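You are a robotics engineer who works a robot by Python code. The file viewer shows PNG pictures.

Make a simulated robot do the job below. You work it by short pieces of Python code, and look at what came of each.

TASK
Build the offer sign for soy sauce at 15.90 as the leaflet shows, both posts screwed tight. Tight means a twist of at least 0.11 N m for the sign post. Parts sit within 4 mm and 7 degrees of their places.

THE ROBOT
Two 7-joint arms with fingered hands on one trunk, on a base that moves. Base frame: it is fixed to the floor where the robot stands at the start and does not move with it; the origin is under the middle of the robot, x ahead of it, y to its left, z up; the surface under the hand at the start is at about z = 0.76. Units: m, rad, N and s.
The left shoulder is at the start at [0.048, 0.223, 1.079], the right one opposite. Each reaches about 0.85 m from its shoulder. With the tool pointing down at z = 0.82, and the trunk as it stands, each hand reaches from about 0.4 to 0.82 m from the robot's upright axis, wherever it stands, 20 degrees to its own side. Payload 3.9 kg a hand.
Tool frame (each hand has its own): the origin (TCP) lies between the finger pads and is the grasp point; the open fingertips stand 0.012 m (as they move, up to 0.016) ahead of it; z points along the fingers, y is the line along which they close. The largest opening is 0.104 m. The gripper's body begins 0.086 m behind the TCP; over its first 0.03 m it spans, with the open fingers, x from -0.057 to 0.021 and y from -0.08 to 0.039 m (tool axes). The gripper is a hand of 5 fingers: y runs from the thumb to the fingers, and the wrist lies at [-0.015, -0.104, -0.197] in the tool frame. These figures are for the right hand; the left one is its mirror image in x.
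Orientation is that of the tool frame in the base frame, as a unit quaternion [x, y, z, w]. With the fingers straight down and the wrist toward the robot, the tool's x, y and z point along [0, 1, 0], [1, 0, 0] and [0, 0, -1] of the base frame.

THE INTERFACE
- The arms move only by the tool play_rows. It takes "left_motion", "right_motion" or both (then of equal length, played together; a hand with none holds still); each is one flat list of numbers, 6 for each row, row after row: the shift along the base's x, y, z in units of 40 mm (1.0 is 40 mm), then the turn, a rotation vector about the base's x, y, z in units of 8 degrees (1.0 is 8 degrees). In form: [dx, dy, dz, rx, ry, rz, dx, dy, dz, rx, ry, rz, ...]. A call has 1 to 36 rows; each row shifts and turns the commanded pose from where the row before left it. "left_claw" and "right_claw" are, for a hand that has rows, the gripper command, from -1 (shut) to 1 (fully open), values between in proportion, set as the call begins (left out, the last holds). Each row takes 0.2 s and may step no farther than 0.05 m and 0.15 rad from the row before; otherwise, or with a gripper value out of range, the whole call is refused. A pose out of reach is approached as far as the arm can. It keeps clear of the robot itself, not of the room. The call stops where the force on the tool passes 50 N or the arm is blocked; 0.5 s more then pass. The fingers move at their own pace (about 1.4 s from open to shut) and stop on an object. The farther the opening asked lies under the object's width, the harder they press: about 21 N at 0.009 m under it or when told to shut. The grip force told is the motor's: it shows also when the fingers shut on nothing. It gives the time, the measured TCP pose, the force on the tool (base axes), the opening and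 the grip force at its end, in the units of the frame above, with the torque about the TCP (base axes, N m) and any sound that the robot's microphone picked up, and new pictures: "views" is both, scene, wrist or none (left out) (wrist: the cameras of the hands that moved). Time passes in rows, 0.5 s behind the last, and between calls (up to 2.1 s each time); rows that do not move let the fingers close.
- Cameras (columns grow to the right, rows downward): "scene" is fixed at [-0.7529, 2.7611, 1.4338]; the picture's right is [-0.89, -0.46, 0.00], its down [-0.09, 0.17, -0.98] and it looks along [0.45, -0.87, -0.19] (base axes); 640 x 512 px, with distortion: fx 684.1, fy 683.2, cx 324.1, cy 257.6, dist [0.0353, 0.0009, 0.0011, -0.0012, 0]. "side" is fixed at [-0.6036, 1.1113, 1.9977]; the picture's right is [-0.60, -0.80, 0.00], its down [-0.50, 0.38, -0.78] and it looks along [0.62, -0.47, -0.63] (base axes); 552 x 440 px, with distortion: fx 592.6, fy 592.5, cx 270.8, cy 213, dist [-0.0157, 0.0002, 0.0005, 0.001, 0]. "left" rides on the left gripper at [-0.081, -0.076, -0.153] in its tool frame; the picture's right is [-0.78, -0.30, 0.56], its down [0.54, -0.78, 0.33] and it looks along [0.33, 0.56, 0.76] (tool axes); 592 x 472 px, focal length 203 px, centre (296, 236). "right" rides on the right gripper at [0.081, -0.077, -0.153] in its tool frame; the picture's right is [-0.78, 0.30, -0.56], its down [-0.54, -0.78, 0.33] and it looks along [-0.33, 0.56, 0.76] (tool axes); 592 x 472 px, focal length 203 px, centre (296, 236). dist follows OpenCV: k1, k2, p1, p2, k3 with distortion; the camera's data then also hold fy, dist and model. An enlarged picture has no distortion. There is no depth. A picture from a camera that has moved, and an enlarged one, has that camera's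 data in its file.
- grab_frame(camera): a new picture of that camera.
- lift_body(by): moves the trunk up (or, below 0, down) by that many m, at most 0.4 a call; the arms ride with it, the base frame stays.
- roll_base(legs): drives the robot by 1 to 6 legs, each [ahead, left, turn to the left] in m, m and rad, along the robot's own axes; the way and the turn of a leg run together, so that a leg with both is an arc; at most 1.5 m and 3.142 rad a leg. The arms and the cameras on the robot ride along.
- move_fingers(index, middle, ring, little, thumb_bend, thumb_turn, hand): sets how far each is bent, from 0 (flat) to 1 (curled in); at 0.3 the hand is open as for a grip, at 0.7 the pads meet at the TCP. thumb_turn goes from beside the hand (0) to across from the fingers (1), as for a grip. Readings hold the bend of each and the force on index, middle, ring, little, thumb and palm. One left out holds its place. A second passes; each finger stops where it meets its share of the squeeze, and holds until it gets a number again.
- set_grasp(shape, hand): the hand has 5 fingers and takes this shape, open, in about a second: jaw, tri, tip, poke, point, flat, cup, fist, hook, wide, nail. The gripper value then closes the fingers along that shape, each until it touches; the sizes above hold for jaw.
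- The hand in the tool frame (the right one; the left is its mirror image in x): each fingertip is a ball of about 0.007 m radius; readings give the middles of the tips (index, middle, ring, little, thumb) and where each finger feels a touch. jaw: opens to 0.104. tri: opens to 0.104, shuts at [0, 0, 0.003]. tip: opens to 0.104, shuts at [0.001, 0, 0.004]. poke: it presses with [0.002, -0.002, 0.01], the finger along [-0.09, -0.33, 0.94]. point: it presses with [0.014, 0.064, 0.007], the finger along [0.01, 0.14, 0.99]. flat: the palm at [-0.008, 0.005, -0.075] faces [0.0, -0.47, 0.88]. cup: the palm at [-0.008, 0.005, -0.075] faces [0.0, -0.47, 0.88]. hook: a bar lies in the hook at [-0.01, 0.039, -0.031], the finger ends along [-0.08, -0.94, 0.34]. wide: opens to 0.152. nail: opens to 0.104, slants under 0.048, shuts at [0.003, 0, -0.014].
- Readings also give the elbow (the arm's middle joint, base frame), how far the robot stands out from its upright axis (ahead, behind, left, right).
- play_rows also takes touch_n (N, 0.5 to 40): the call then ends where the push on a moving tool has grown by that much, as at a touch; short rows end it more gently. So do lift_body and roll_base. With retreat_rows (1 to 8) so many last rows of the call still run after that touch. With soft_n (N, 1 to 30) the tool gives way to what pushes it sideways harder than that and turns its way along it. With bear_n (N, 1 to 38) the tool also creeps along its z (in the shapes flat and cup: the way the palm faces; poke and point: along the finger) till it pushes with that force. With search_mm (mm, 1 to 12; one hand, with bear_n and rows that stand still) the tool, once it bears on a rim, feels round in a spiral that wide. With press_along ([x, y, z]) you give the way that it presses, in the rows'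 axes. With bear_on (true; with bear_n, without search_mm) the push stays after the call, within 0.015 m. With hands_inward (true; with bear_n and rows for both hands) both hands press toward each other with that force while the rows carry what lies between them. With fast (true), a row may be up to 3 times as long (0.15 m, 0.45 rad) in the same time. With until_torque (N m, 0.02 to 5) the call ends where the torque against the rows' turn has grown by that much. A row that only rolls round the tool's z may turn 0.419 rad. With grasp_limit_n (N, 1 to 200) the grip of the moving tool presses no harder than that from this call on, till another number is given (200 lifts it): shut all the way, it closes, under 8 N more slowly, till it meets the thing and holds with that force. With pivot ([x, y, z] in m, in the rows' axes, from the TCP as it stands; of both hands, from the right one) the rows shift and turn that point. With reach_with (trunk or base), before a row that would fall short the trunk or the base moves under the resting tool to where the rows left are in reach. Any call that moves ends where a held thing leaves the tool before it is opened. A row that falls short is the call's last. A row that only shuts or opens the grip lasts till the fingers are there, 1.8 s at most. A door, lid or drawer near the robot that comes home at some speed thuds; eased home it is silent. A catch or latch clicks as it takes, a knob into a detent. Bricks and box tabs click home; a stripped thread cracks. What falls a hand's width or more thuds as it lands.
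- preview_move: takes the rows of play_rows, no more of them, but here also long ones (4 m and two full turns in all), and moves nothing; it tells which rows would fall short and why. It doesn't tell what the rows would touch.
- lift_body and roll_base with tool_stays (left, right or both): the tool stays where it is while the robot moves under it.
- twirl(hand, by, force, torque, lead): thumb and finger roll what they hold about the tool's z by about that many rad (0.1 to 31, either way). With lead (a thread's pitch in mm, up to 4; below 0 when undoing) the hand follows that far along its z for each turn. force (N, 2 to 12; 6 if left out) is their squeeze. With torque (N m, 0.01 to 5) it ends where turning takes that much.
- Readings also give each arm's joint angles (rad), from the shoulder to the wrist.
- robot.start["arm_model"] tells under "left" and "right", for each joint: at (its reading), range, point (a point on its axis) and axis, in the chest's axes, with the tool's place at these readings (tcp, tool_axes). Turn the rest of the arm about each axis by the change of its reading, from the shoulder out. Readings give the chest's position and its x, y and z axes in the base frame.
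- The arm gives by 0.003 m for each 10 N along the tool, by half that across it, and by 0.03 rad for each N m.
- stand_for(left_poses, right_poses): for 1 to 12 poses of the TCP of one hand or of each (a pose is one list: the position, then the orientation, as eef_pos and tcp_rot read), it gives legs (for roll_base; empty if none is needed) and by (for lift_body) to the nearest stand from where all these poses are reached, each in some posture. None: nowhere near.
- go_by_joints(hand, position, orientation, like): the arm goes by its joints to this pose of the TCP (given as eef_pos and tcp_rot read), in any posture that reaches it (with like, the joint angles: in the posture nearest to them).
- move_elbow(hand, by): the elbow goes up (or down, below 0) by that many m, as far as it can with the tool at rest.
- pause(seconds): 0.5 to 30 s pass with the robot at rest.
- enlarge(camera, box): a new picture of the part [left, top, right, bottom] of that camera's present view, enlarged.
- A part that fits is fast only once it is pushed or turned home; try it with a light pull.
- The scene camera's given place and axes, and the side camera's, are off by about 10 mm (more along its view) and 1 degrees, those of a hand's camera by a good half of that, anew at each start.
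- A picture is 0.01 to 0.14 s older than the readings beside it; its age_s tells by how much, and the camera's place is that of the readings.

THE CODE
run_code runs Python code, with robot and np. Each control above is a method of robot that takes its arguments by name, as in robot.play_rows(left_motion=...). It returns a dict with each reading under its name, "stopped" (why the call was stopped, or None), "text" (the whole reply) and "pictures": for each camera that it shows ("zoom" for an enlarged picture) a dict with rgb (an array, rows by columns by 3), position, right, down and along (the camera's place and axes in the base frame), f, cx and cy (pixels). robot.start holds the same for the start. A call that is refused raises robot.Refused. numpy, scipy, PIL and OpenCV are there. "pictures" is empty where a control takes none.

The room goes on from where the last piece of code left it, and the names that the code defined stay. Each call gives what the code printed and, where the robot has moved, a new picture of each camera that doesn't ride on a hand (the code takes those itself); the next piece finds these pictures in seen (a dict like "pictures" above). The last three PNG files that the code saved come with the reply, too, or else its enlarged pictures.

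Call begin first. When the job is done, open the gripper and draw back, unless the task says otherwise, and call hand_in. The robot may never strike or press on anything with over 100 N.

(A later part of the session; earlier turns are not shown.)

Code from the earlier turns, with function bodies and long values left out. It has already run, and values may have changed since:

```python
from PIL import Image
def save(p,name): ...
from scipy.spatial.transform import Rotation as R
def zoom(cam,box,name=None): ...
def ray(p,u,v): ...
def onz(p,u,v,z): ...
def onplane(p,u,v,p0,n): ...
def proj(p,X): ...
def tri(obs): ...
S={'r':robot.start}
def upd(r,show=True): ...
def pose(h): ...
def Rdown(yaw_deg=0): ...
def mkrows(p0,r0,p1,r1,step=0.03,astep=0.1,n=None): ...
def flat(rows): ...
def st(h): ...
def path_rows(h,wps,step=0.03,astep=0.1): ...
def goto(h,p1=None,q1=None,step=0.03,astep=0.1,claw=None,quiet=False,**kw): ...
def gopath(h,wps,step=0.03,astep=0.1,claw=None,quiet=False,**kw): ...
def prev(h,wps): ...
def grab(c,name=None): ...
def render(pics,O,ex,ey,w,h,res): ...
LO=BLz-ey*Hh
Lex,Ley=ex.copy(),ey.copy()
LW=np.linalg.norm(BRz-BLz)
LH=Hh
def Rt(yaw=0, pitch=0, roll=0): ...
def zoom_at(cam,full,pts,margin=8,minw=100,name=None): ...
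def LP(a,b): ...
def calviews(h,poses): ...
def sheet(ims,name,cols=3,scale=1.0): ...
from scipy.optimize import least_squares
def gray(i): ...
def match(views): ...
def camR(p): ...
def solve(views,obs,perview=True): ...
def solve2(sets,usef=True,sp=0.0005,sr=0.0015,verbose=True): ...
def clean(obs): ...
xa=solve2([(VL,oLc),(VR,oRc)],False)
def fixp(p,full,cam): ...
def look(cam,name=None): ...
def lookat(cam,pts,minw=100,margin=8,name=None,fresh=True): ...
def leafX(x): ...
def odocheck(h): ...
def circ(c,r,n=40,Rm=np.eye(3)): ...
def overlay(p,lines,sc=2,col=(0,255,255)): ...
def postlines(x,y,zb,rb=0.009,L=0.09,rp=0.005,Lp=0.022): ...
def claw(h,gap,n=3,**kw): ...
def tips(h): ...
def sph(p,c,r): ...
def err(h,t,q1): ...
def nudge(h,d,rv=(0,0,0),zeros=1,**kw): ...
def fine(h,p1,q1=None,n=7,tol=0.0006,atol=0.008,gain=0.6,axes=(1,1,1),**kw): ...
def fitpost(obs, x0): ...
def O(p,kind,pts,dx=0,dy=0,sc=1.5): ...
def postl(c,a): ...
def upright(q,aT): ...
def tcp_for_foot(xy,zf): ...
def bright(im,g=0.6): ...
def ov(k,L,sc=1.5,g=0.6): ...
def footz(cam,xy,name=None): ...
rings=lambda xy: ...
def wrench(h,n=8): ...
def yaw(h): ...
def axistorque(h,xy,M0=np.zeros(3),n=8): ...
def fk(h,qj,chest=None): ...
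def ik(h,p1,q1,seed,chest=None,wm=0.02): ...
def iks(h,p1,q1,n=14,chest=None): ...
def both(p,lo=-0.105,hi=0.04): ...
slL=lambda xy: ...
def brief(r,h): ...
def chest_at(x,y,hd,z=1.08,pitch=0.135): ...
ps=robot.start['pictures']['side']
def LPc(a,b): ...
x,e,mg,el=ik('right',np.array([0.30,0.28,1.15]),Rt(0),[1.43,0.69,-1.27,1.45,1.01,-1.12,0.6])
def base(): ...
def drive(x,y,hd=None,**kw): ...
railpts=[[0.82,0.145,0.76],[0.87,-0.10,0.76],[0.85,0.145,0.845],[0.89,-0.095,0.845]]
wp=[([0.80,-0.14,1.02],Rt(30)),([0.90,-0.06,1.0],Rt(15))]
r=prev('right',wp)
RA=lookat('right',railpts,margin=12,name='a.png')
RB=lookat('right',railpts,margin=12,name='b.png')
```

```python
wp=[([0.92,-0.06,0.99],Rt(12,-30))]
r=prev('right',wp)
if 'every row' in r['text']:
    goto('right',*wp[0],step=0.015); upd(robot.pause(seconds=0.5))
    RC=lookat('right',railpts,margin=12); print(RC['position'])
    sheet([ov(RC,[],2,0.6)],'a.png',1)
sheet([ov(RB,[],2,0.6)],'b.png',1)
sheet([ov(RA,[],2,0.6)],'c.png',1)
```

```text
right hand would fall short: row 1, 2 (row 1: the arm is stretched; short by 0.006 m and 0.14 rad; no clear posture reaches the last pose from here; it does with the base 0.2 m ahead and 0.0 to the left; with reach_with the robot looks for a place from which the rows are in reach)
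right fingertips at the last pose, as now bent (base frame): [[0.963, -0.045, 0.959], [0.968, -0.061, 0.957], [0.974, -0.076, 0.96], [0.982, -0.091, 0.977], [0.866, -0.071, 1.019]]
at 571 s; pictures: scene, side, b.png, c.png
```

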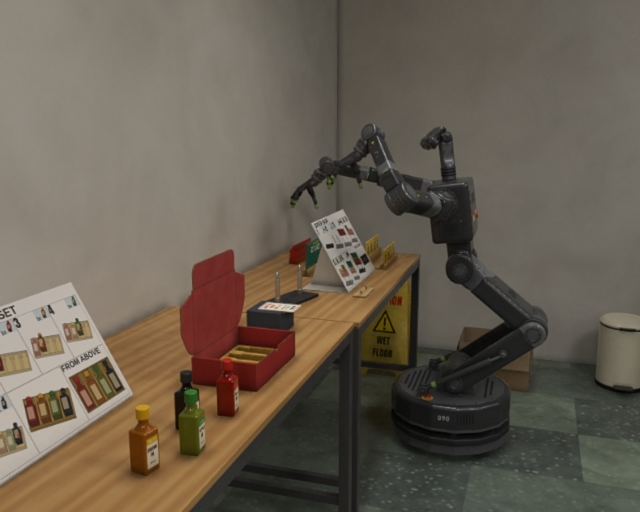

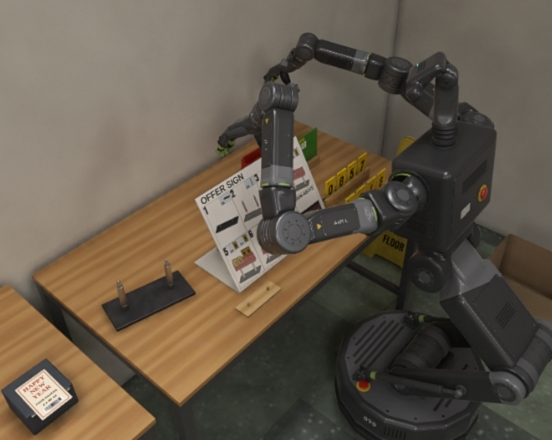

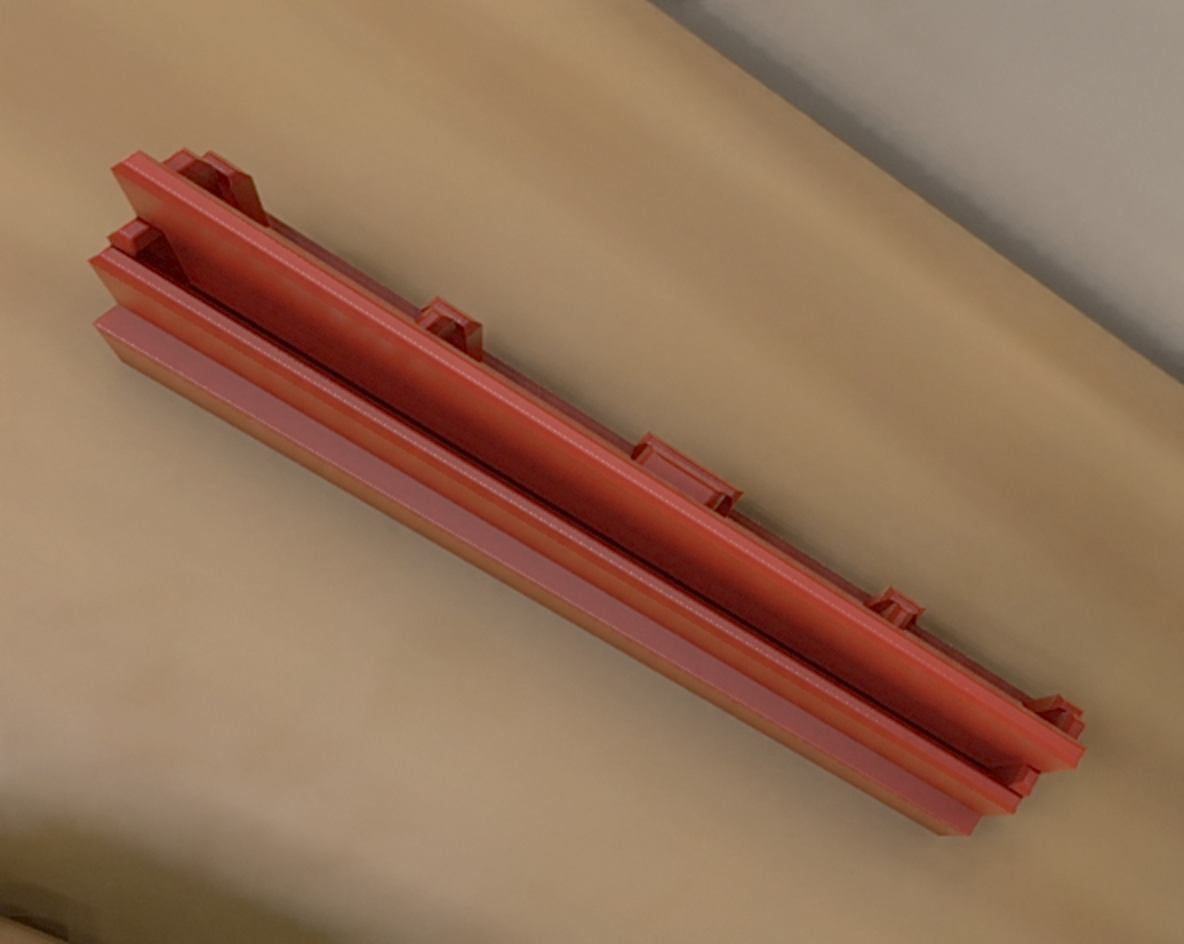

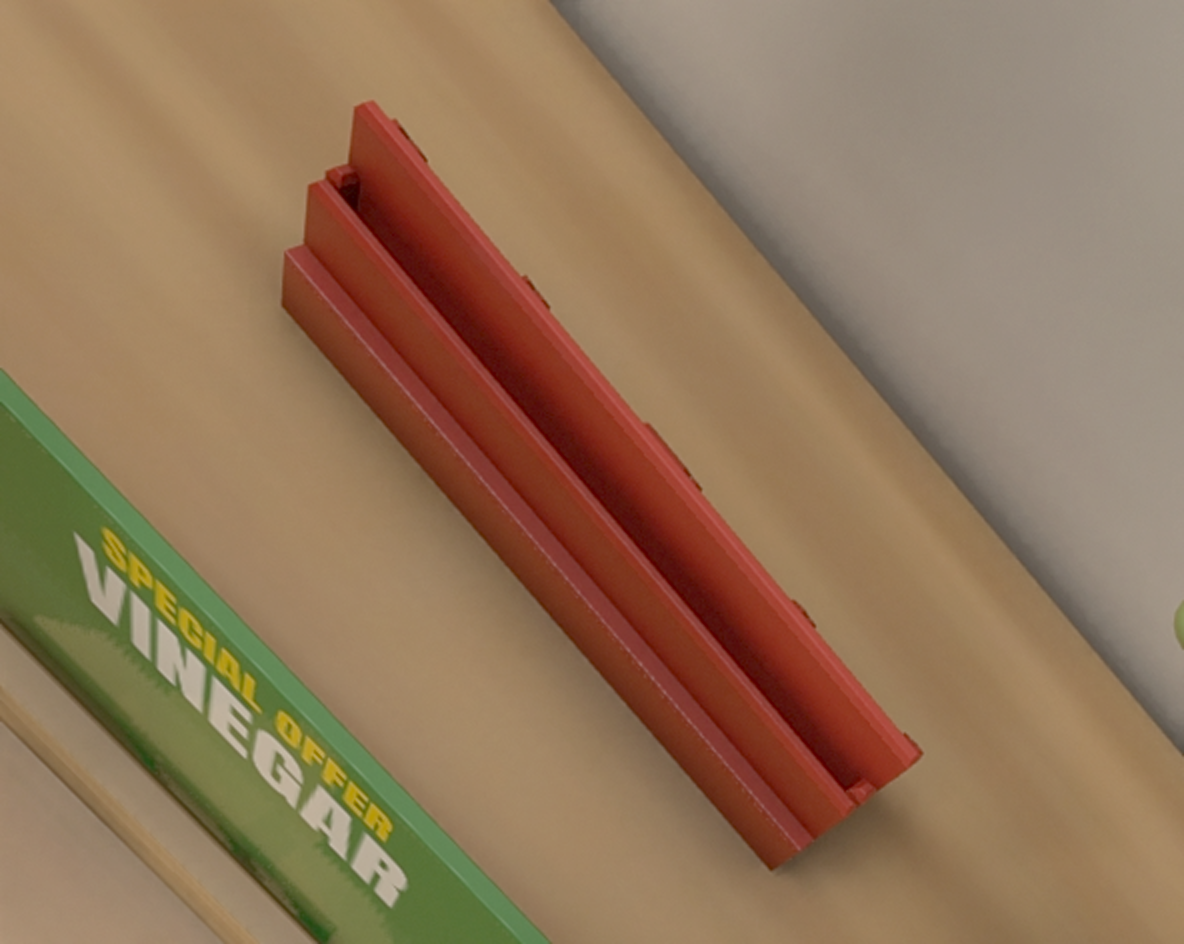

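```python
def T2(pa,a_,pb,b_,sc=2):
    return tri([(pa,(a_[0]+.5)/sc-.5,(a_[1]+.5)/sc-.5),(pb,(b_[0]+.5)/sc-.5,(b_[1]+.5)/sc-.5)])
RP={}
for n,(a_,b_) in dict(cwL_near=((355,107),(112,169)),cwL_top=((369,100),(135,152)),cwR_top=((922,753),(1085,750)),cwR_near=((911,768),(1076,768)),bwL=((310,185),(90,261)),bwR=((848,815),(1014,813)),blkTL=((286,252),(94,323)),blkBL=((282,305),(124,362)),blkTR=((804,850),(970,834)),blkBR=((773,870),(943,833)),stepL=((304,245),(117,304)),midL=((648,421),(650,432)),midR=((702,489),(743,494))).items():
    X,e=T2(RA,a_,RB,b_); RP[n]=X; print(n,X,e)
u=RP['cwL_top']-RP['cwR_top']+RP['blkTL']-RP['blkTR']; u[2]=0; u/=np.linalg.norm(u); nn=np.array([u[1],-u[0],0]); C=(RP['cwL_top']+RP['cwR_top'])/2
print('yaw',np.degrees(np.arctan2(nn[1],nn[0])),C)
for n,X in RP.items(): print(n,(np.array([(X-C)@u,(X-C)@nn,X[2]-0.76])*1000).round(1))
```

```text
cwL_near [0.8413 0.1385 0.8446] [0.35, 0.35]
cwL_top [0.8458 0.1398 0.8448] [0.03, 0.03]
cwR_top [ 0.884  -0.0894  0.8465] [0.47, 0.47]
cwR_near [ 0.8804 -0.0914  0.8427] [0.47, 0.47]
bwL [0.83   0.1363 0.8172] [0.38, 0.38]
bwR [ 0.8688 -0.0929  0.8155] [0.43, 0.43]
blkTL [0.8245 0.1362 0.7879] [0.51, 0.51]
blkBL [0.8241 0.1355 0.7614] [0.22, 0.22]
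blkTR [ 0.8635 -0.0942  0.7868] [0.59, 0.59]
blkBR [ 0.8636 -0.0941  0.7582] [0.0, 0.0]
stepL [0.8299 0.1373 0.7882] [0.56, 0.56]
midL [0.8757 0.0391 0.8266] [0.47, 0.47]
midR [0.8794 0.0141 0.8261] [0.31, 0.31]
yaw 9.534605092006036 [0.8649 0.0252 0.8456]
cwL_near [115.7  -4.5  84.6]
cwL_top [116.2   0.2  84.8]
cwR_top [-116.2   -0.2   86.5]
cwR_near [-117.6   -4.1   82.7]
bwL [115.4 -16.   57.2]
bwR [-117.2  -15.7   55.5]
blkTL [116.2 -21.5  27.9]
blkBL [115.5 -22.    1.4]
blkTR [-117.5  -21.2   26.8]
blkBR [-117.4  -21.    -1.8]
stepL [116.4 -15.9  28.2]
midL [11.9 12.9 66.6]
midR [-13.4  12.5  66.1]
at 571 s; pictures: none, as the robot has not moved
```

```python
yr=9.53
G=C+nn*(-0.0015); G[2]=0.810
SD=np.array([0.70,-0.235])
wp=[([G[0],G[1],0.96],Rt(yr)),(G,Rt(yr)),([G[0],G[1],1.0],Rt(yr)),([0.74,-0.20,1.0],Rt(40)),([*SD,1.0],Rt(102)),([*SD,0.81],Rt(102)),([*SD,0.96],Rt(102)),([*SD,0.96],Rt(12)),([*SD,0.96],Rt(-78)),([*SD,0.81],Rt(-78))]
r=prev('right',wp)
upd(robot.set_grasp(shape='tri',hand='right')); claw('right',0.06,n=3)
goto('right',*wp[0],step=0.02)
goto('right',G+[0,0,0.06],Rt(yr),step=0.012,touch_n=4); fine('right',G+[0,0,0.06],Rt(yr),n=3)
upd(robot.pause(seconds=0.5))
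def raillines(c,yawdeg,Rm=None):
    # c: point under the middle of the central wall's top edge, at the rail's bottom; yaw: way the pockets face
    M=R.from_euler('z',yawdeg,degrees=True).as_matrix() if Rm is None else Rm
    prof=[(-21.5,0),(-21.5,28),(-16,28),(-16,56),(-4.5,85),(0.5,85),(13,66),(18.5,28),(18.5,0)]
    Ls=[[(n_,-116.5,z_),(n_,116.5,z_)] for n_,z_ in prof if (n_,z_)!=(13,66)]+[[(13,-12.5,66),(13,12.5,66)]]
    for s_ in(-116.5,116.5): Ls.append([(-16,s_,56),(-16,s_,28),(-21.5,s_,28),(-21.5,s_,0),(18.5,s_,0),(18.5,s_,28)])
    return [np.array(c)+np.array(L)/1000@M.T for L in Ls]
z=lookat('right',railpts,margin=12)
Image.fromarray(ov(z,raillines([C[0],C[1],0.76],yr),2)).save('a.png')
```

```text
every row is in reach
right fingertips at the last pose, as now bent (base frame): [[0.715, -0.29, 0.807], [0.699, -0.296, 0.806], [0.684, -0.3, 0.81], [0.667, -0.299, 0.828], [0.685, -0.177, 0.809]]
right pos [ 0.8999 -0.0607  1.0008] z [ 0.005 -0.006 -1.   ] y [0.965 0.261 0.003] F [-0.1, -0.6, -0.3] M [0.02, 0.0, 0.02] gap 0.0608 gf 0.0 ff [0.0, 0.0, 0.0, 0.0, 0.1, 0.1]
right pos [0.8619 0.0246 0.96  ] z [-0.004  0.001 -1.   ] y [ 0.986  0.168 -0.004] F [-0.6, 0.3, 0.1] M [0.01, 0.0, -0.04] gap 0.0607 gf 0.1 ff [0.1, 0.0, 0.1, 0.0, 0.0, 0.0]
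right pos [0.8626 0.0251 0.87  ] z [ 0.001  0.004 -1.   ] y [0.987 0.159 0.002] F [1.0, 0.0, 0.5] M [-0.05, 0.02, 0.01] gap 0.0607 gf 0.0 ff [0.1, 0.0, 0.0, 0.0, 0.0, 0.0]
fine 1 (array([-0.4,  0.1, -0.4]), array([ 4.3, -1.1, -6.3]))
at 587 s; pictures: scene, side, a.png
```

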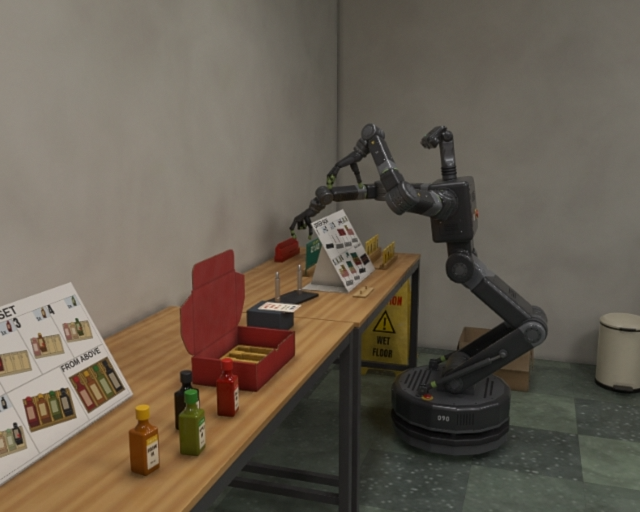

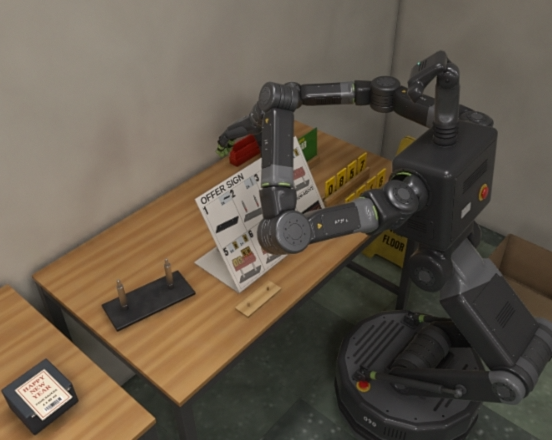

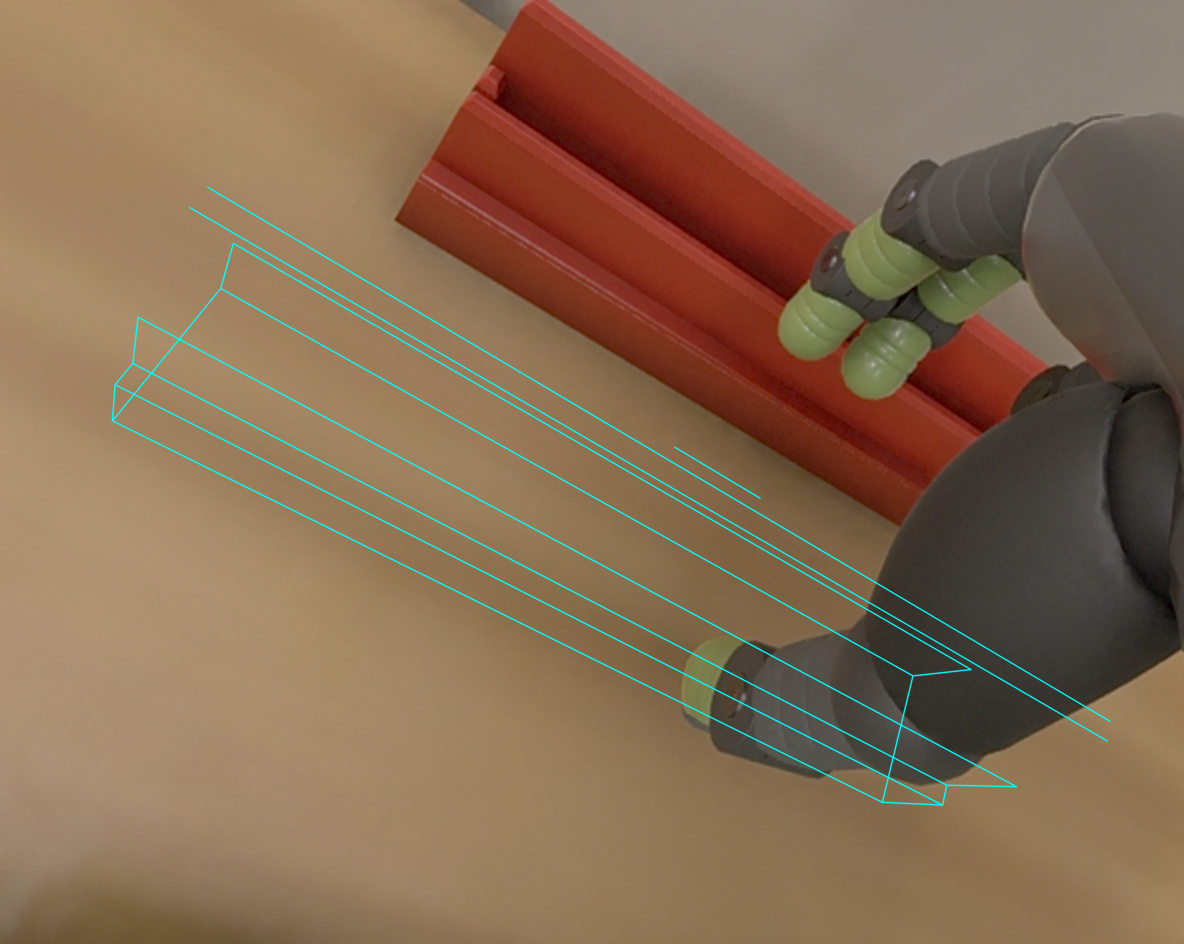

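```python
print([k for k in S['r'] if not k.startswith(('left','right'))])
goto('right',[0.85,-0.03,1.0],Rt(20),step=0.015); upd(robot.pause(seconds=1))
RAf=look('right','c.png')
railpts=[[0.86,0.16,0.76],[0.93,-0.15,0.76],[0.98,0.16,0.845],[1.02,-0.15,0.845]]
RA=lookat('right',railpts,margin=12,fresh=False)
goto('right',[0.90,-0.14,1.0],Rt(40),step=0.015); upd(robot.pause(seconds=1))
RB=lookat('right',railpts,margin=12)
sheet([ov(RB,[],2,0.6)],'b.png',1)
sheet([ov(RA,[],2,0.6)],'a.png',1)
```

```text
['stopped', 'text', 'time_s', 'trunk travel left (down, up)', 'robot x, y, heading', 'stands out', 'chest position', 'chest axes', 'pictures']
right pos [ 0.8489 -0.0309  1.0002] z [ 0.005 -0.003 -1.   ] y [0.939 0.343 0.003] F [-0.1, 0.4, 0.1] M [0.0, 0.04, 0.01] gap 0.0607 gf 0.1 ff [0.0, 0.2, 0.0, 0.0, 0.0, 0.0]
right pos [ 0.9    -0.1387  1.001 ] z [-0.007 -0.001 -1.   ] y [ 0.768  0.641 -0.006] F [0.3, -1.0, 0.7] M [-0.06, 0.0, -0.01] gap 0.0607 gf 0.1 ff [0.1, 0.1, 0.1, 0.1, 0.0, 0.0]
at 600 s; pictures: scene, side, c.png, b.png, a.png
```

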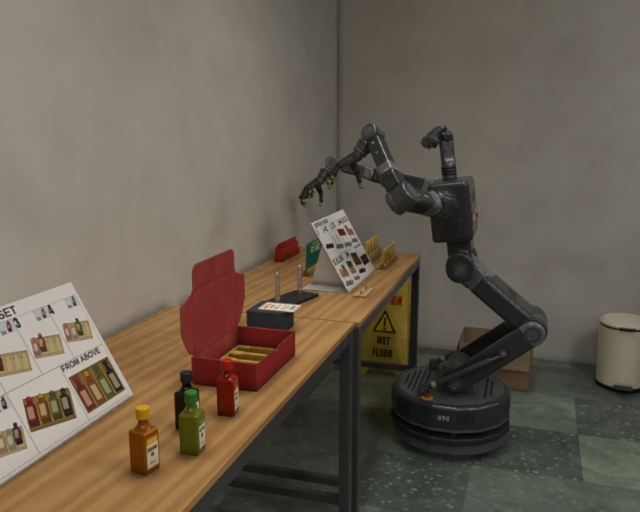

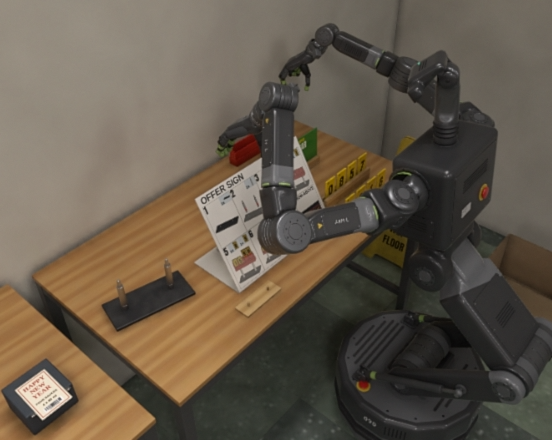

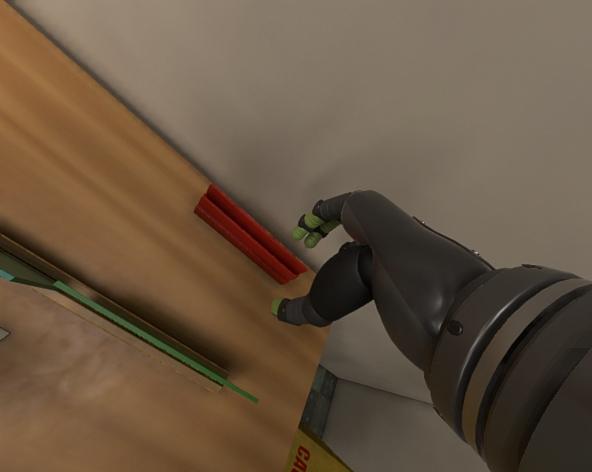

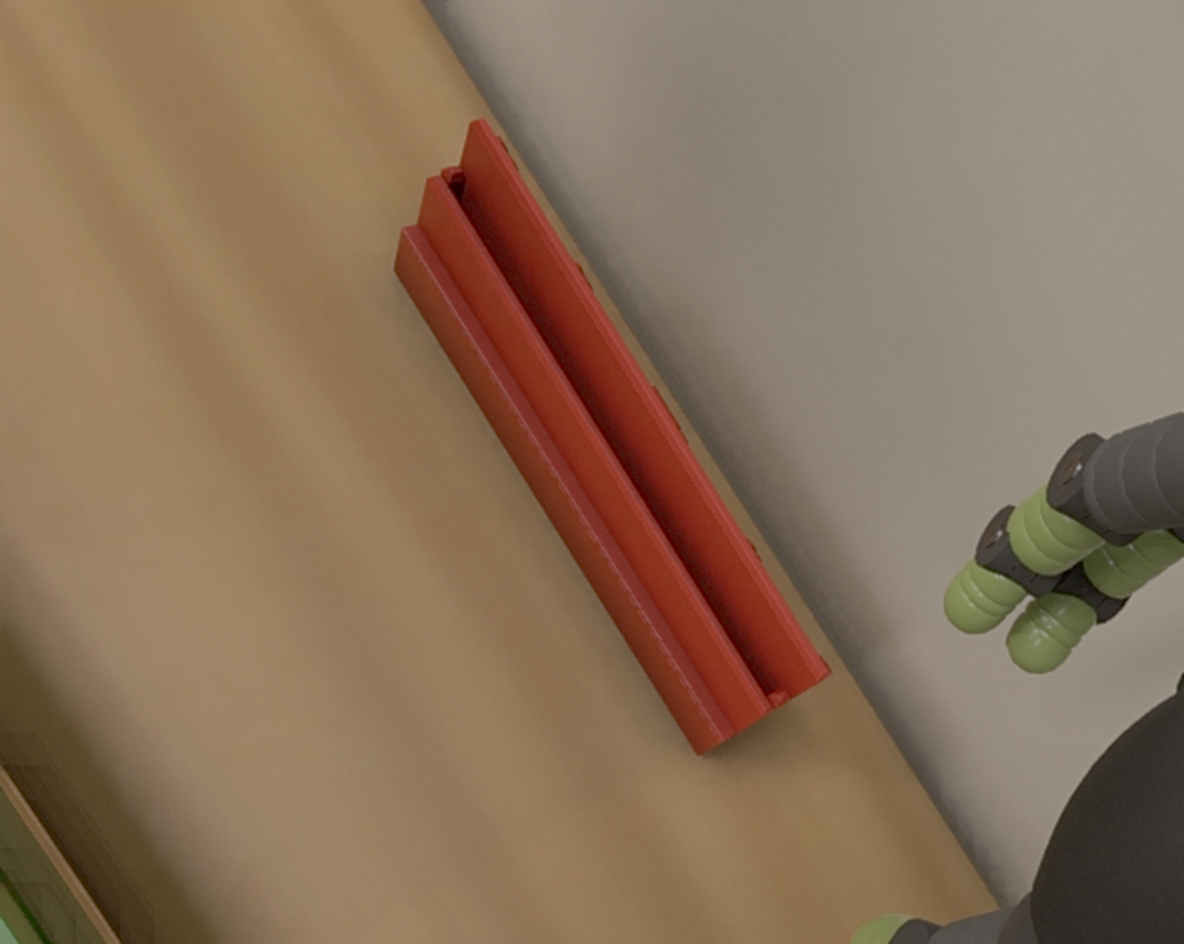

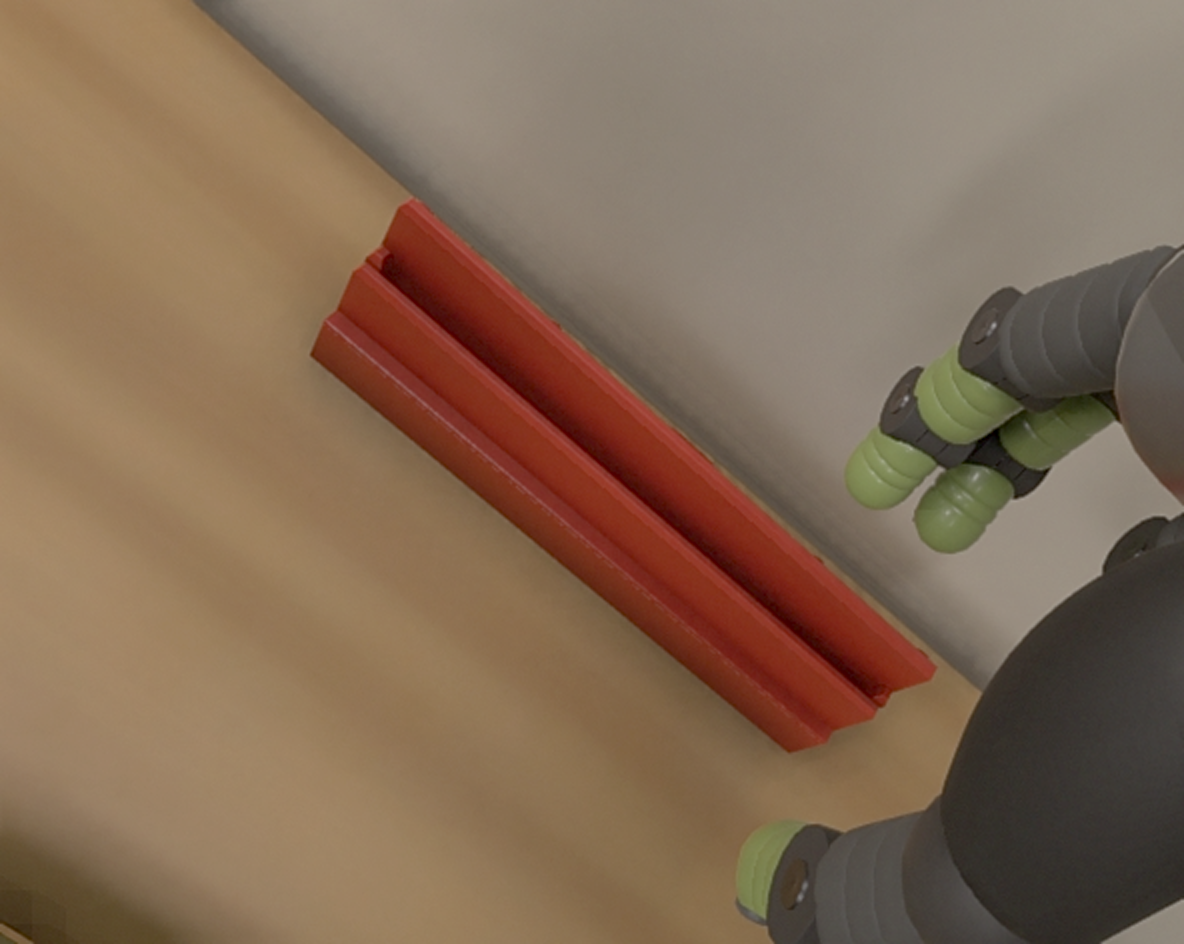

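```python
RM=dict(cwL_near=(-4.5,116.5,84),cwR_near=(-4.5,-116.5,84),cwL_top=(0,116.5,85),cwR_top=(0,-116.5,85),bwL=(-16,116.5,56),bwR=(-16,-116.5,56),blkTL=(-21.5,116.5,28),blkTR=(-21.5,-116.5,28),blkBL=(-21.5,116.5,0),blkBR=(-21.5,-116.5,0))
def fitbody(obs,c0,yaw0,full=False,z0=None):
    # obs: (pic, model point mm, u, v, scale)
    def un(x):
        c=np.array([x[0],x[1],x[2] if z0 is None else z0]); Rm=(R.from_rotvec([x[4],x[5],0] if full else [0,0,0])*R.from_euler('z',x[3])).as_matrix(); return c,Rm
    def f(x):
        c,Rm=un(x); out=[]
        for p,m,u,v,sc in obs:
            X=c+Rm@(np.array(m)/1000); o,d=ray(p,(u+.5)/sc-.5,(v+.5)/sc-.5); out+=list(np.cross(X-o,d)*1000)
        return np.array(out+[1e-3*x[2],1e-3*x[4],1e-3*x[5]])
    s=least_squares(f,[*c0,np.radians(yaw0),0,0],x_scale=0.001,loss='soft_l1',f_scale=0.5)
    print('res',np.linalg.norm(s.fun[:-3].reshape(-1,3),axis=1).round(1)); c,Rm=un(s.x)
    print('c',c,'yaw %.2f'%np.degrees(s.x[3]),'tilt deg',np.degrees(s.x[4:])); return c,np.degrees(s.x[3]),Rm
oa=dict(cwL_near=(400,207),cwL_top=(413,199),cwR_top=(936,668),bwL=(355,271),bwR=(873,716),blkTL=(326,319),blkBL=(311,355),blkTR=(827,741),blkBR=(790,752))
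ob=dict(cwL_near=(471,123),cwL_top=(483,119),cwR_top=(831,671),bwL=(428,179),bwR=(765,714),blkTL=(404,230),blkBL=(394,270),blkTR=(724,740),blkBR=(700,755))
cR,yr,_=fitbody([(RA,RM[k],*v,2) for k,v in oa.items()]+[(RB,RM[k],*v,2) for k,v in ob.items()],[0.95,0.03,0.76],10)
print('table back edge',onz(RA,97,0,0.76),onz(RA,489,345,0.76),onz(RB,212,0,0.76),onz(RB,500,452,0.76))
```

```text
res [1.4 1.1 1.3 1.4 0.7 1.4 1.7 0.8 1.1 0.9 0.8 2.2 0.9 1.9 0.9 0.7 1.2 1.5]
c [0.9538 0.0163 0.7592] yaw 10.20 tilt deg [0. 0.]
table back edge [0.966  0.2608 0.76  ] [ 1.0459 -0.1523  0.76  ] [0.9691 0.2647 0.76  ] [ 1.0628 -0.2199  0.76  ]
at 600 s; pictures: none, as the robot has not moved
```

```python
print('wall foot',onz(RAf,320,365,0.0),onz(RAf,338,378,0.0),onz(RAf,430,402,0))
nn=np.array([np.cos(np.radians(yr)),np.sin(np.radians(yr)),0]); G=cR+nn*(-0.0015); G[2]=0.810
r=prev('right',[([G[0],G[1],0.96],Rt(yr)),(G,Rt(yr)),([G[0]-0.02,G[1],1.0],Rt(yr))])
print(S['r']['stands out'],S['r']['chest position'])
zz=zoom('scene',[380,160,560,400],'a.png')
```

```text
wall foot [ 1.1954 -0.8652  0.    ] [ 1.2281 -1.0323  0.    ] [ 1.7062 -2.0275  0.    ]
right hand would fall short: row 2, 3, 4, 5 (row 2: joint 4 at its end (1 is at the shoulder); short by 0.076 m and 0.227 rad; no clear posture reaches the last pose from here; it does with the base 0.1 m ahead and 0.0 to the left; it does with the tool turned by [0.436, -0.297, 0.0] rad about the base axes; with reach_with the robot looks for a place from which the rows are in reach)
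right fingertips at the last pose, as now bent (base frame): [[0.967, 0.032, 0.996], [0.97, 0.015, 0.996], [0.93, -0.01, 1.055], [0.931, -0.022, 1.062], [0.895, 0.009, 0.997]]
[0.795, 0.413, 0.603, 0.408] [0.1504, -0.0567, 1.0845]
at 603 s; pictures: scene, side, a.png
```

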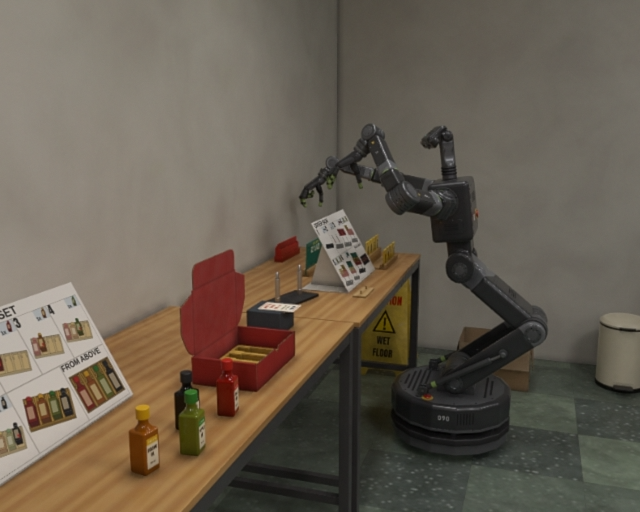

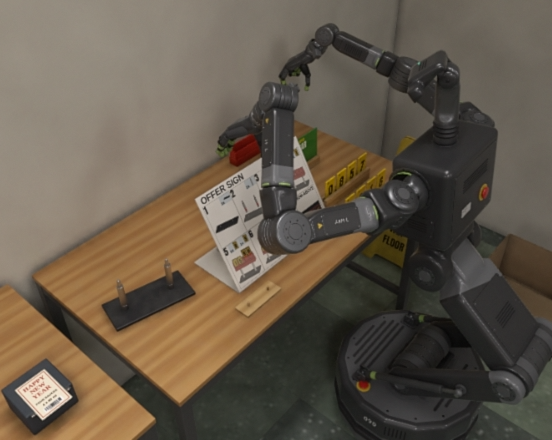

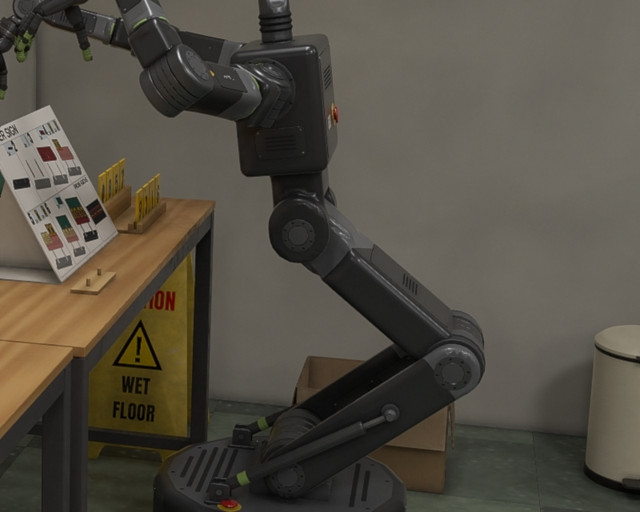

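```python
hip,e=tri([(zz,297,235),(seen['side'],428,270)]); b=base(); print('hip',hip,e,R.from_euler('z',-b[2]).apply(hip-[b[0],b[1],0]))
xj=np.array(S['r']['right_joint angles'])
for (x_,y_,hd) in [(0.20,-0.05,12),(0.23,-0.04,12),(0.20,-0.05,28),(0.21,-0.04,22)]:
    ch=chest_at(x_,y_,hd)
    for pt in (0,12):
        x,e,mg,el=ik('right',G,Rt(yr,pt),xj,ch); print(x_,y_,hd,pt,x.round(2),'err %.3f'%e,'elbow',el.round(2))
```

```text
hip [0.0462 0.0757 0.8624] [21.41, 21.41] [-0.0635  0.1555  0.8624]
0.2 -0.05 12 0 [ 1.5   0.08 -1.27  0.61  0.85 -1.02  0.64] err 0.000 elbow [ 0.61 -0.2   1.02]
0.2 -0.05 12 12 [ 1.39  0.21 -1.23  0.95  0.53 -0.98  0.89] err 0.000 elbow [ 0.61 -0.25  0.98]
0.23 -0.04 12 0 [ 1.47  0.22 -1.3   0.93  0.81 -1.12  0.8 ] err 0.000 elbow [ 0.64 -0.24  1.  ]
0.23 -0.04 12 12 [ 1.35  0.31 -1.23  1.17  0.49 -1.08  0.97] err 0.000 elbow [ 0.63 -0.27  0.97]
0.2 -0.05 28 0 [ 1.42  0.62 -1.25  1.15  0.81 -1.17  0.89] err 0.000 elbow [ 0.67 -0.26  1.  ]
0.2 -0.05 28 12 [ 1.26  0.68 -1.13  1.35  0.49 -1.13  1.04] err 0.000 elbow [ 0.65 -0.28  0.97]
0.21 -0.04 22 0 [ 1.43  0.49 -1.26  1.09  0.8  -1.16  0.85] err 0.000 elbow [ 0.66 -0.25  1.  ]
0.21 -0.04 22 12 [ 1.28  0.55 -1.15  1.3   0.48 -1.12  1.  ] err 0.000 elbow [ 0.64 -0.27  0.96]
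at 603 s; pictures: none, as the robot has not moved
```

```python
goto('right',[0.72,-0.2,1.05],Rt(10),step=0.02)
drive(0.20,-0.05,22)
st('left'); print(S['r']['left_elbow'])
claw('right',0.046,n=2)
qG=Rt(yr,12); G[2]=0.809
wp=[(G+[-0.03,0,0.17],qG),(G+[0,0,0.065],qG),(G,qG),(G+[-0.01,0,0.02],qG),(G+[-0.05,0,0.19],qG)]
r=prev('right',wp)
if 'every row' in r['text']:
    goto('right',*wp[0],step=0.02)
    goto('right',*wp[1],step=0.01,touch_n=3); fine('right',*wp[1],n=3,touch_n=3)
    upd(robot.pause(seconds=0.5)); print(S['r']['right_elbow'],S['r']['stands out'])
    z=lookat('right',railpts,margin=12)
    Image.fromarray(ov(z,raillines(cR,yr),2)).save('a.png')
```

```text
right pos [ 0.7214 -0.1981  1.0502] z [ 0.005 -0.004 -1.   ] y [0.984 0.18  0.004] F [0.9, 0.5, -0.3] M [0.01, 0.02, 0.01] gap 0.0607 gf 0.0 ff [0.0, 0.1, 0.1, 0.0, 0.0, 0.0]
base [ 0.2031 -0.0444  0.386 ] [0.607, 0.414, 0.602, 0.551]
left pos [0.4292 0.4524 1.1602] z [ 0.004 -0.005 -1.   ] y [0.852 0.524 0.001] F [0.4, -0.4, -0.8] M [0.01, 0.01, 0.01] gap 0.0964 gf 0.0 ff [0.0, 0.0, 0.1, 0.0, 0.0, 0.0]
[0.1368, 0.4975, 1.1435]
right pos [ 0.7986 -0.0839  1.0507] z [ 0.004  0.002 -1.   ] y [0.937 0.348 0.004] F [-0.6, -0.2, 0.1] M [0.02, 0.02, -0.01] gap 0.0458 gf 0.1 ff [0.0, 0.1, 0.1, 0.0, 0.0, 0.0]
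every row is in reach
right fingertips at the last pose, as now bent (base frame): [[0.929, 0.03, 1.0], [0.932, 0.013, 1.0], [0.887, -0.012, 1.05], [0.887, -0.023, 1.057], [0.872, 0.011, 0.989]]
right pos [0.9211 0.0153 0.9772] z [ 0.202  0.036 -0.979] y [0.964 0.171 0.205] F [1.2, -0.3, 0.0] M [-0.04, 0.0, 0.0] gap 0.0458 gf 0.2 ff [0.0, 0.1, 0.0, 0.0, 0.0, 0.0]
right pos [0.9526 0.0164 0.8739] z [ 0.21   0.04  -0.977] y [0.962 0.17  0.213] F [0.8, 0.3, -0.5] M [0.02, -0.03, -0.01] gap 0.0458 gf 0.1 ff [0.0, 0.0, 0.0, 0.1, 0.0, 0.1]
fine 0 (array([ 0.2,  0.3, -0.1]), array([ 3.4, -5. , -2.6]))
[0.6525, -0.286, 1.0716] [0.774, 0.414, 0.603, 0.456]
at 622 s; pictures: scene, side, a.png
```

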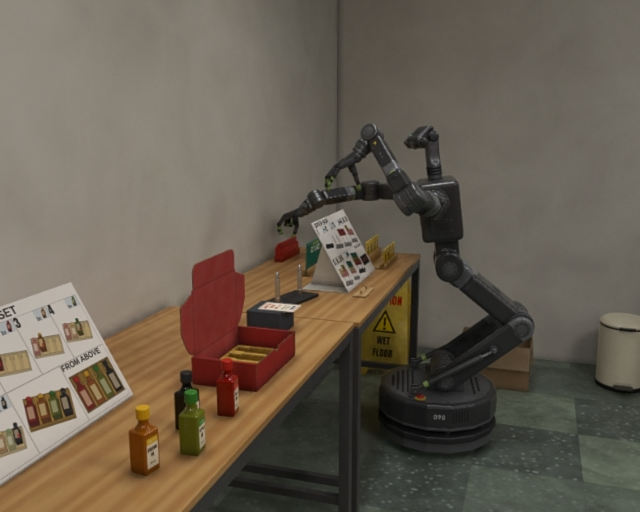

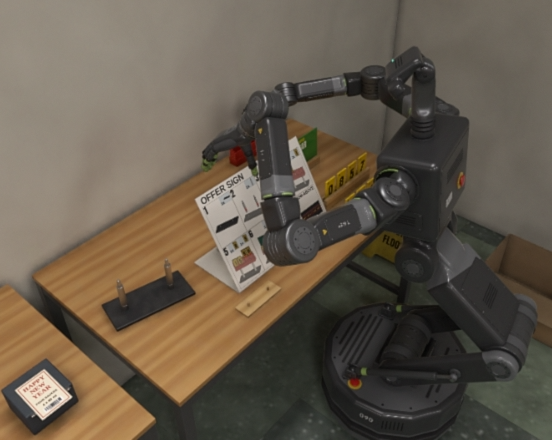

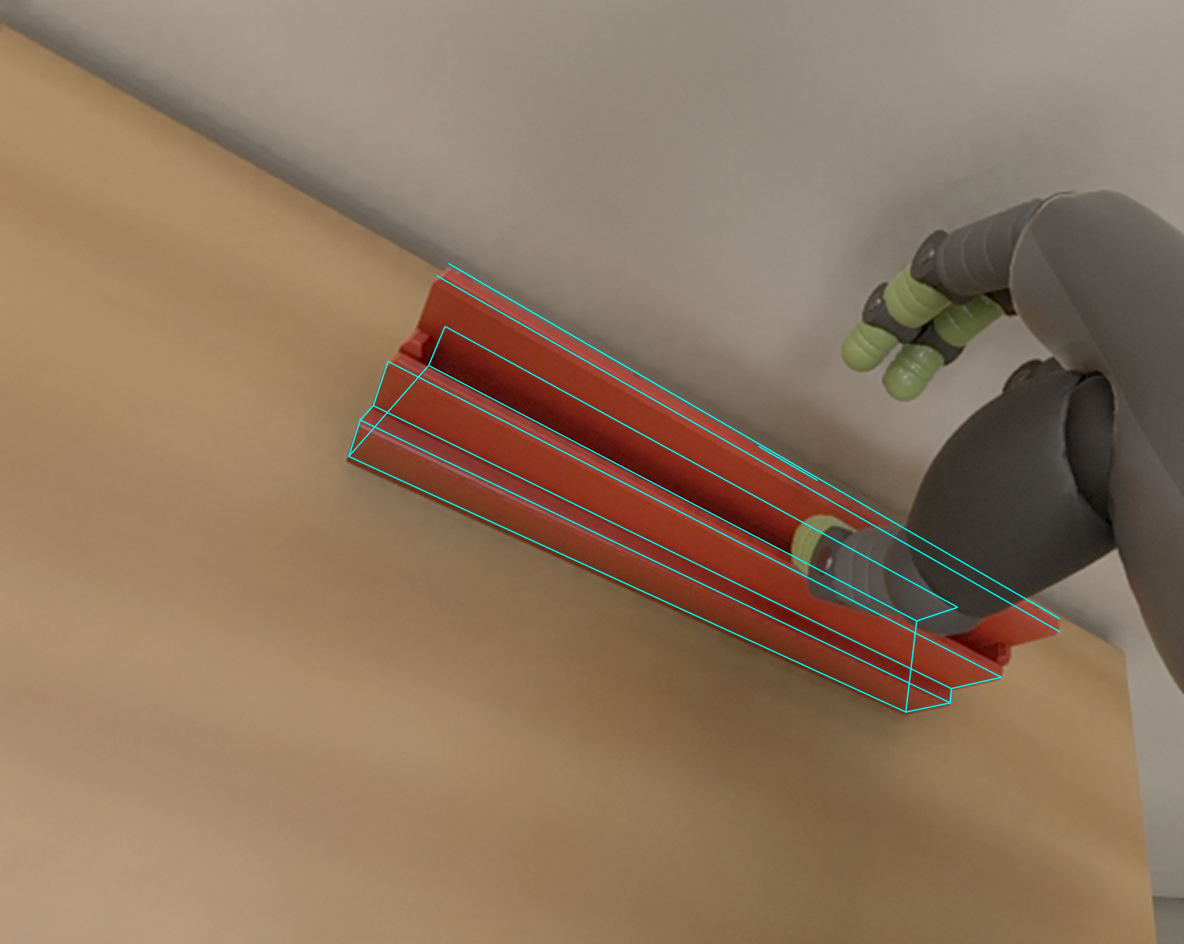

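```python
G[2]=0.812
r=goto('right',G,qG,step=0.005,touch_n=3)
if not r['stopped']:
    fine('right',G,qG,n=4)
    claw('right',0.0,n=1,grasp_limit_n=5); claw('right',0.0,n=4)
    claw('right',0.0,n=5,grasp_limit_n=16)
    print(S['r']['right_fingertips'],S['r'].get('right_touch'))
z=lookat('right',railpts,margin=12)
Image.fromarray(ov(z,raillines(cR,yr),2)).save('a.png')
```

```text
STOPPED: stopped in row 13 (right hand): the force on the tool changed by as much as was asked; the commanded pose now lies on the row's line, as far along as the tool got
right pos [0.9543 0.0169 0.8168] z [ 0.208  0.038 -0.977] y [0.962 0.173 0.212] F [-0.1, 0.3, 0.0] M [0.01, 0.0, -0.03] gap 0.0458 gf 0.1 ff [0.0, 0.1, 1.2, 0.1, 0.1, 0.1]
at 629 s; pictures: scene, side, a.png
```

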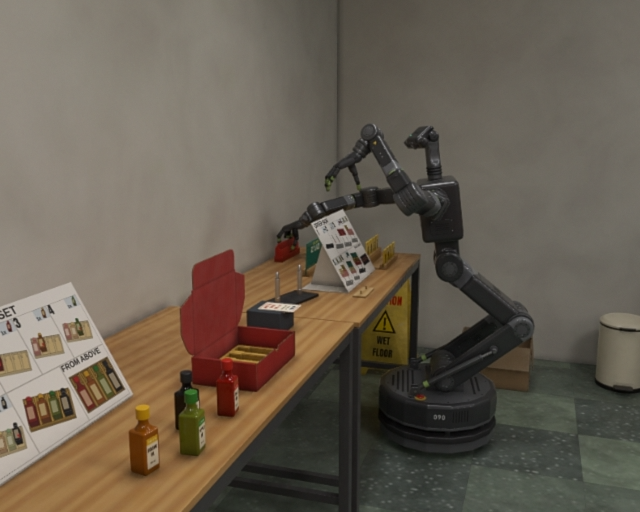

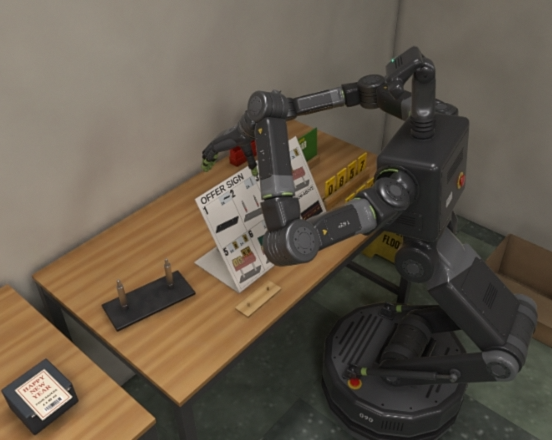

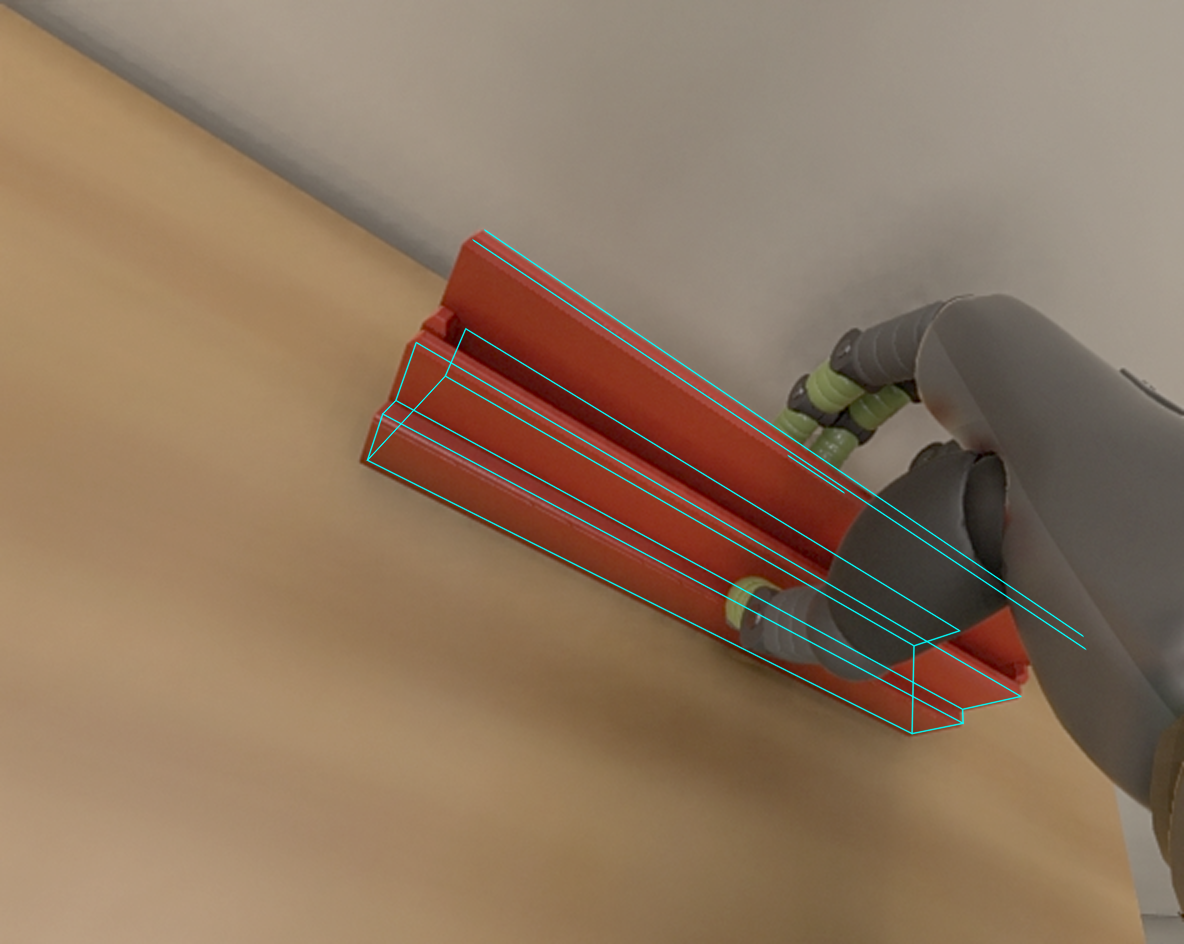

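```python
r=upd(robot.move_fingers(ring=1.0,little=1.0,hand='right')); print(r['right_fingertips'],r['right_finger forces'])
r=goto('right',G,qG,step=0.003,touch_n=3)
fine('right',G,qG,n=4,touch_n=3); st('right')
claw('right',0.0,n=1,grasp_limit_n=5); claw('right',0.0,n=4)
claw('right',0.0,n=5,grasp_limit_n=16)
print(S['r']['right_fingertips'],S['r'].get('right_touch'))
z=lookat('right',railpts,margin=12)
Image.fromarray(ov(z,raillines(cR,yr),2)).save('a.png')
```

```text
[[0.0089, 0.0303, 0.0034], [-0.0084, 0.0299, 0.0037], [-0.0251, -0.0083, -0.0598], [-0.0369, -0.0088, -0.066], [0.0005, -0.0314, 0.0037]] [0.0, 0.0, 0.0, 0.0, 0.0, 0.0]
right pos [0.9515 0.0175 0.8144] z [ 0.2    0.033 -0.979] y [0.963 0.179 0.203] F [0.3, 0.7, 2.6] M [-0.05, 0.04, 0.0] gap 0.0466 gf 1.3 ff [0.1, 0.0, 2.7, 0.0, 0.1, 0.1]
fine 3 (array([0.1, 0.3, 1.9]), array([-2.7,  0.1, -3.2]))
right pos [0.9525 0.0164 0.8139] z [ 0.205  0.033 -0.978] y [0.963 0.171 0.207] F [1.5, 1.2, 8.5] M [-0.34, 0.0, 0.06] gap 0.0466 gf 4.6 ff [0.0, 0.0, 9.4, 0.0, 0.0, 0.0]
right pos [0.9526 0.0162 0.8139] z [ 0.204  0.036 -0.978] y [0.963 0.17  0.208] F [1.3, 1.9, 9.9] M [-0.13, 0.09, 0.05] gap 0.0254 gf 5.2 ff [2.9, 2.3, 5.6, 0.1, 5.8, 0.1]
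right pos [0.9512 0.0172 0.8139] z [ 0.204  0.036 -0.978] y [0.963 0.17  0.208] F [0.8, 1.0, 8.5] M [-0.17, 0.06, 0.09] gap 0.0273 gf 4.7 ff [2.8, 2.4, 5.4, 0.0, 5.7, 0.0]
right pos [0.9512 0.017  0.8137] z [ 0.2    0.038 -0.979] y [0.964 0.173 0.204] F [1.4, 1.6, 8.3] M [-0.14, 0.14, 0.04] gap 0.0251 gf 15.7 ff [8.5, 7.0, 5.5, 0.0, 16.8, 0.0]
[[0.0088, 0.0182, 0.0038], [-0.0079, 0.0187, 0.0042], [-0.0264, -0.0039, -0.064], [-0.0375, -0.0046, -0.07], [-0.0002, -0.0209, 0.0018]] [[0.0087, 0.0136, 0.0024], [-0.0077, 0.0143, 0.0026], [-0.0288, 0.0056, -0.0362], None, [-0.0003, -0.0162, 0.0035]]
at 644 s; pictures: scene, side, a.png
```

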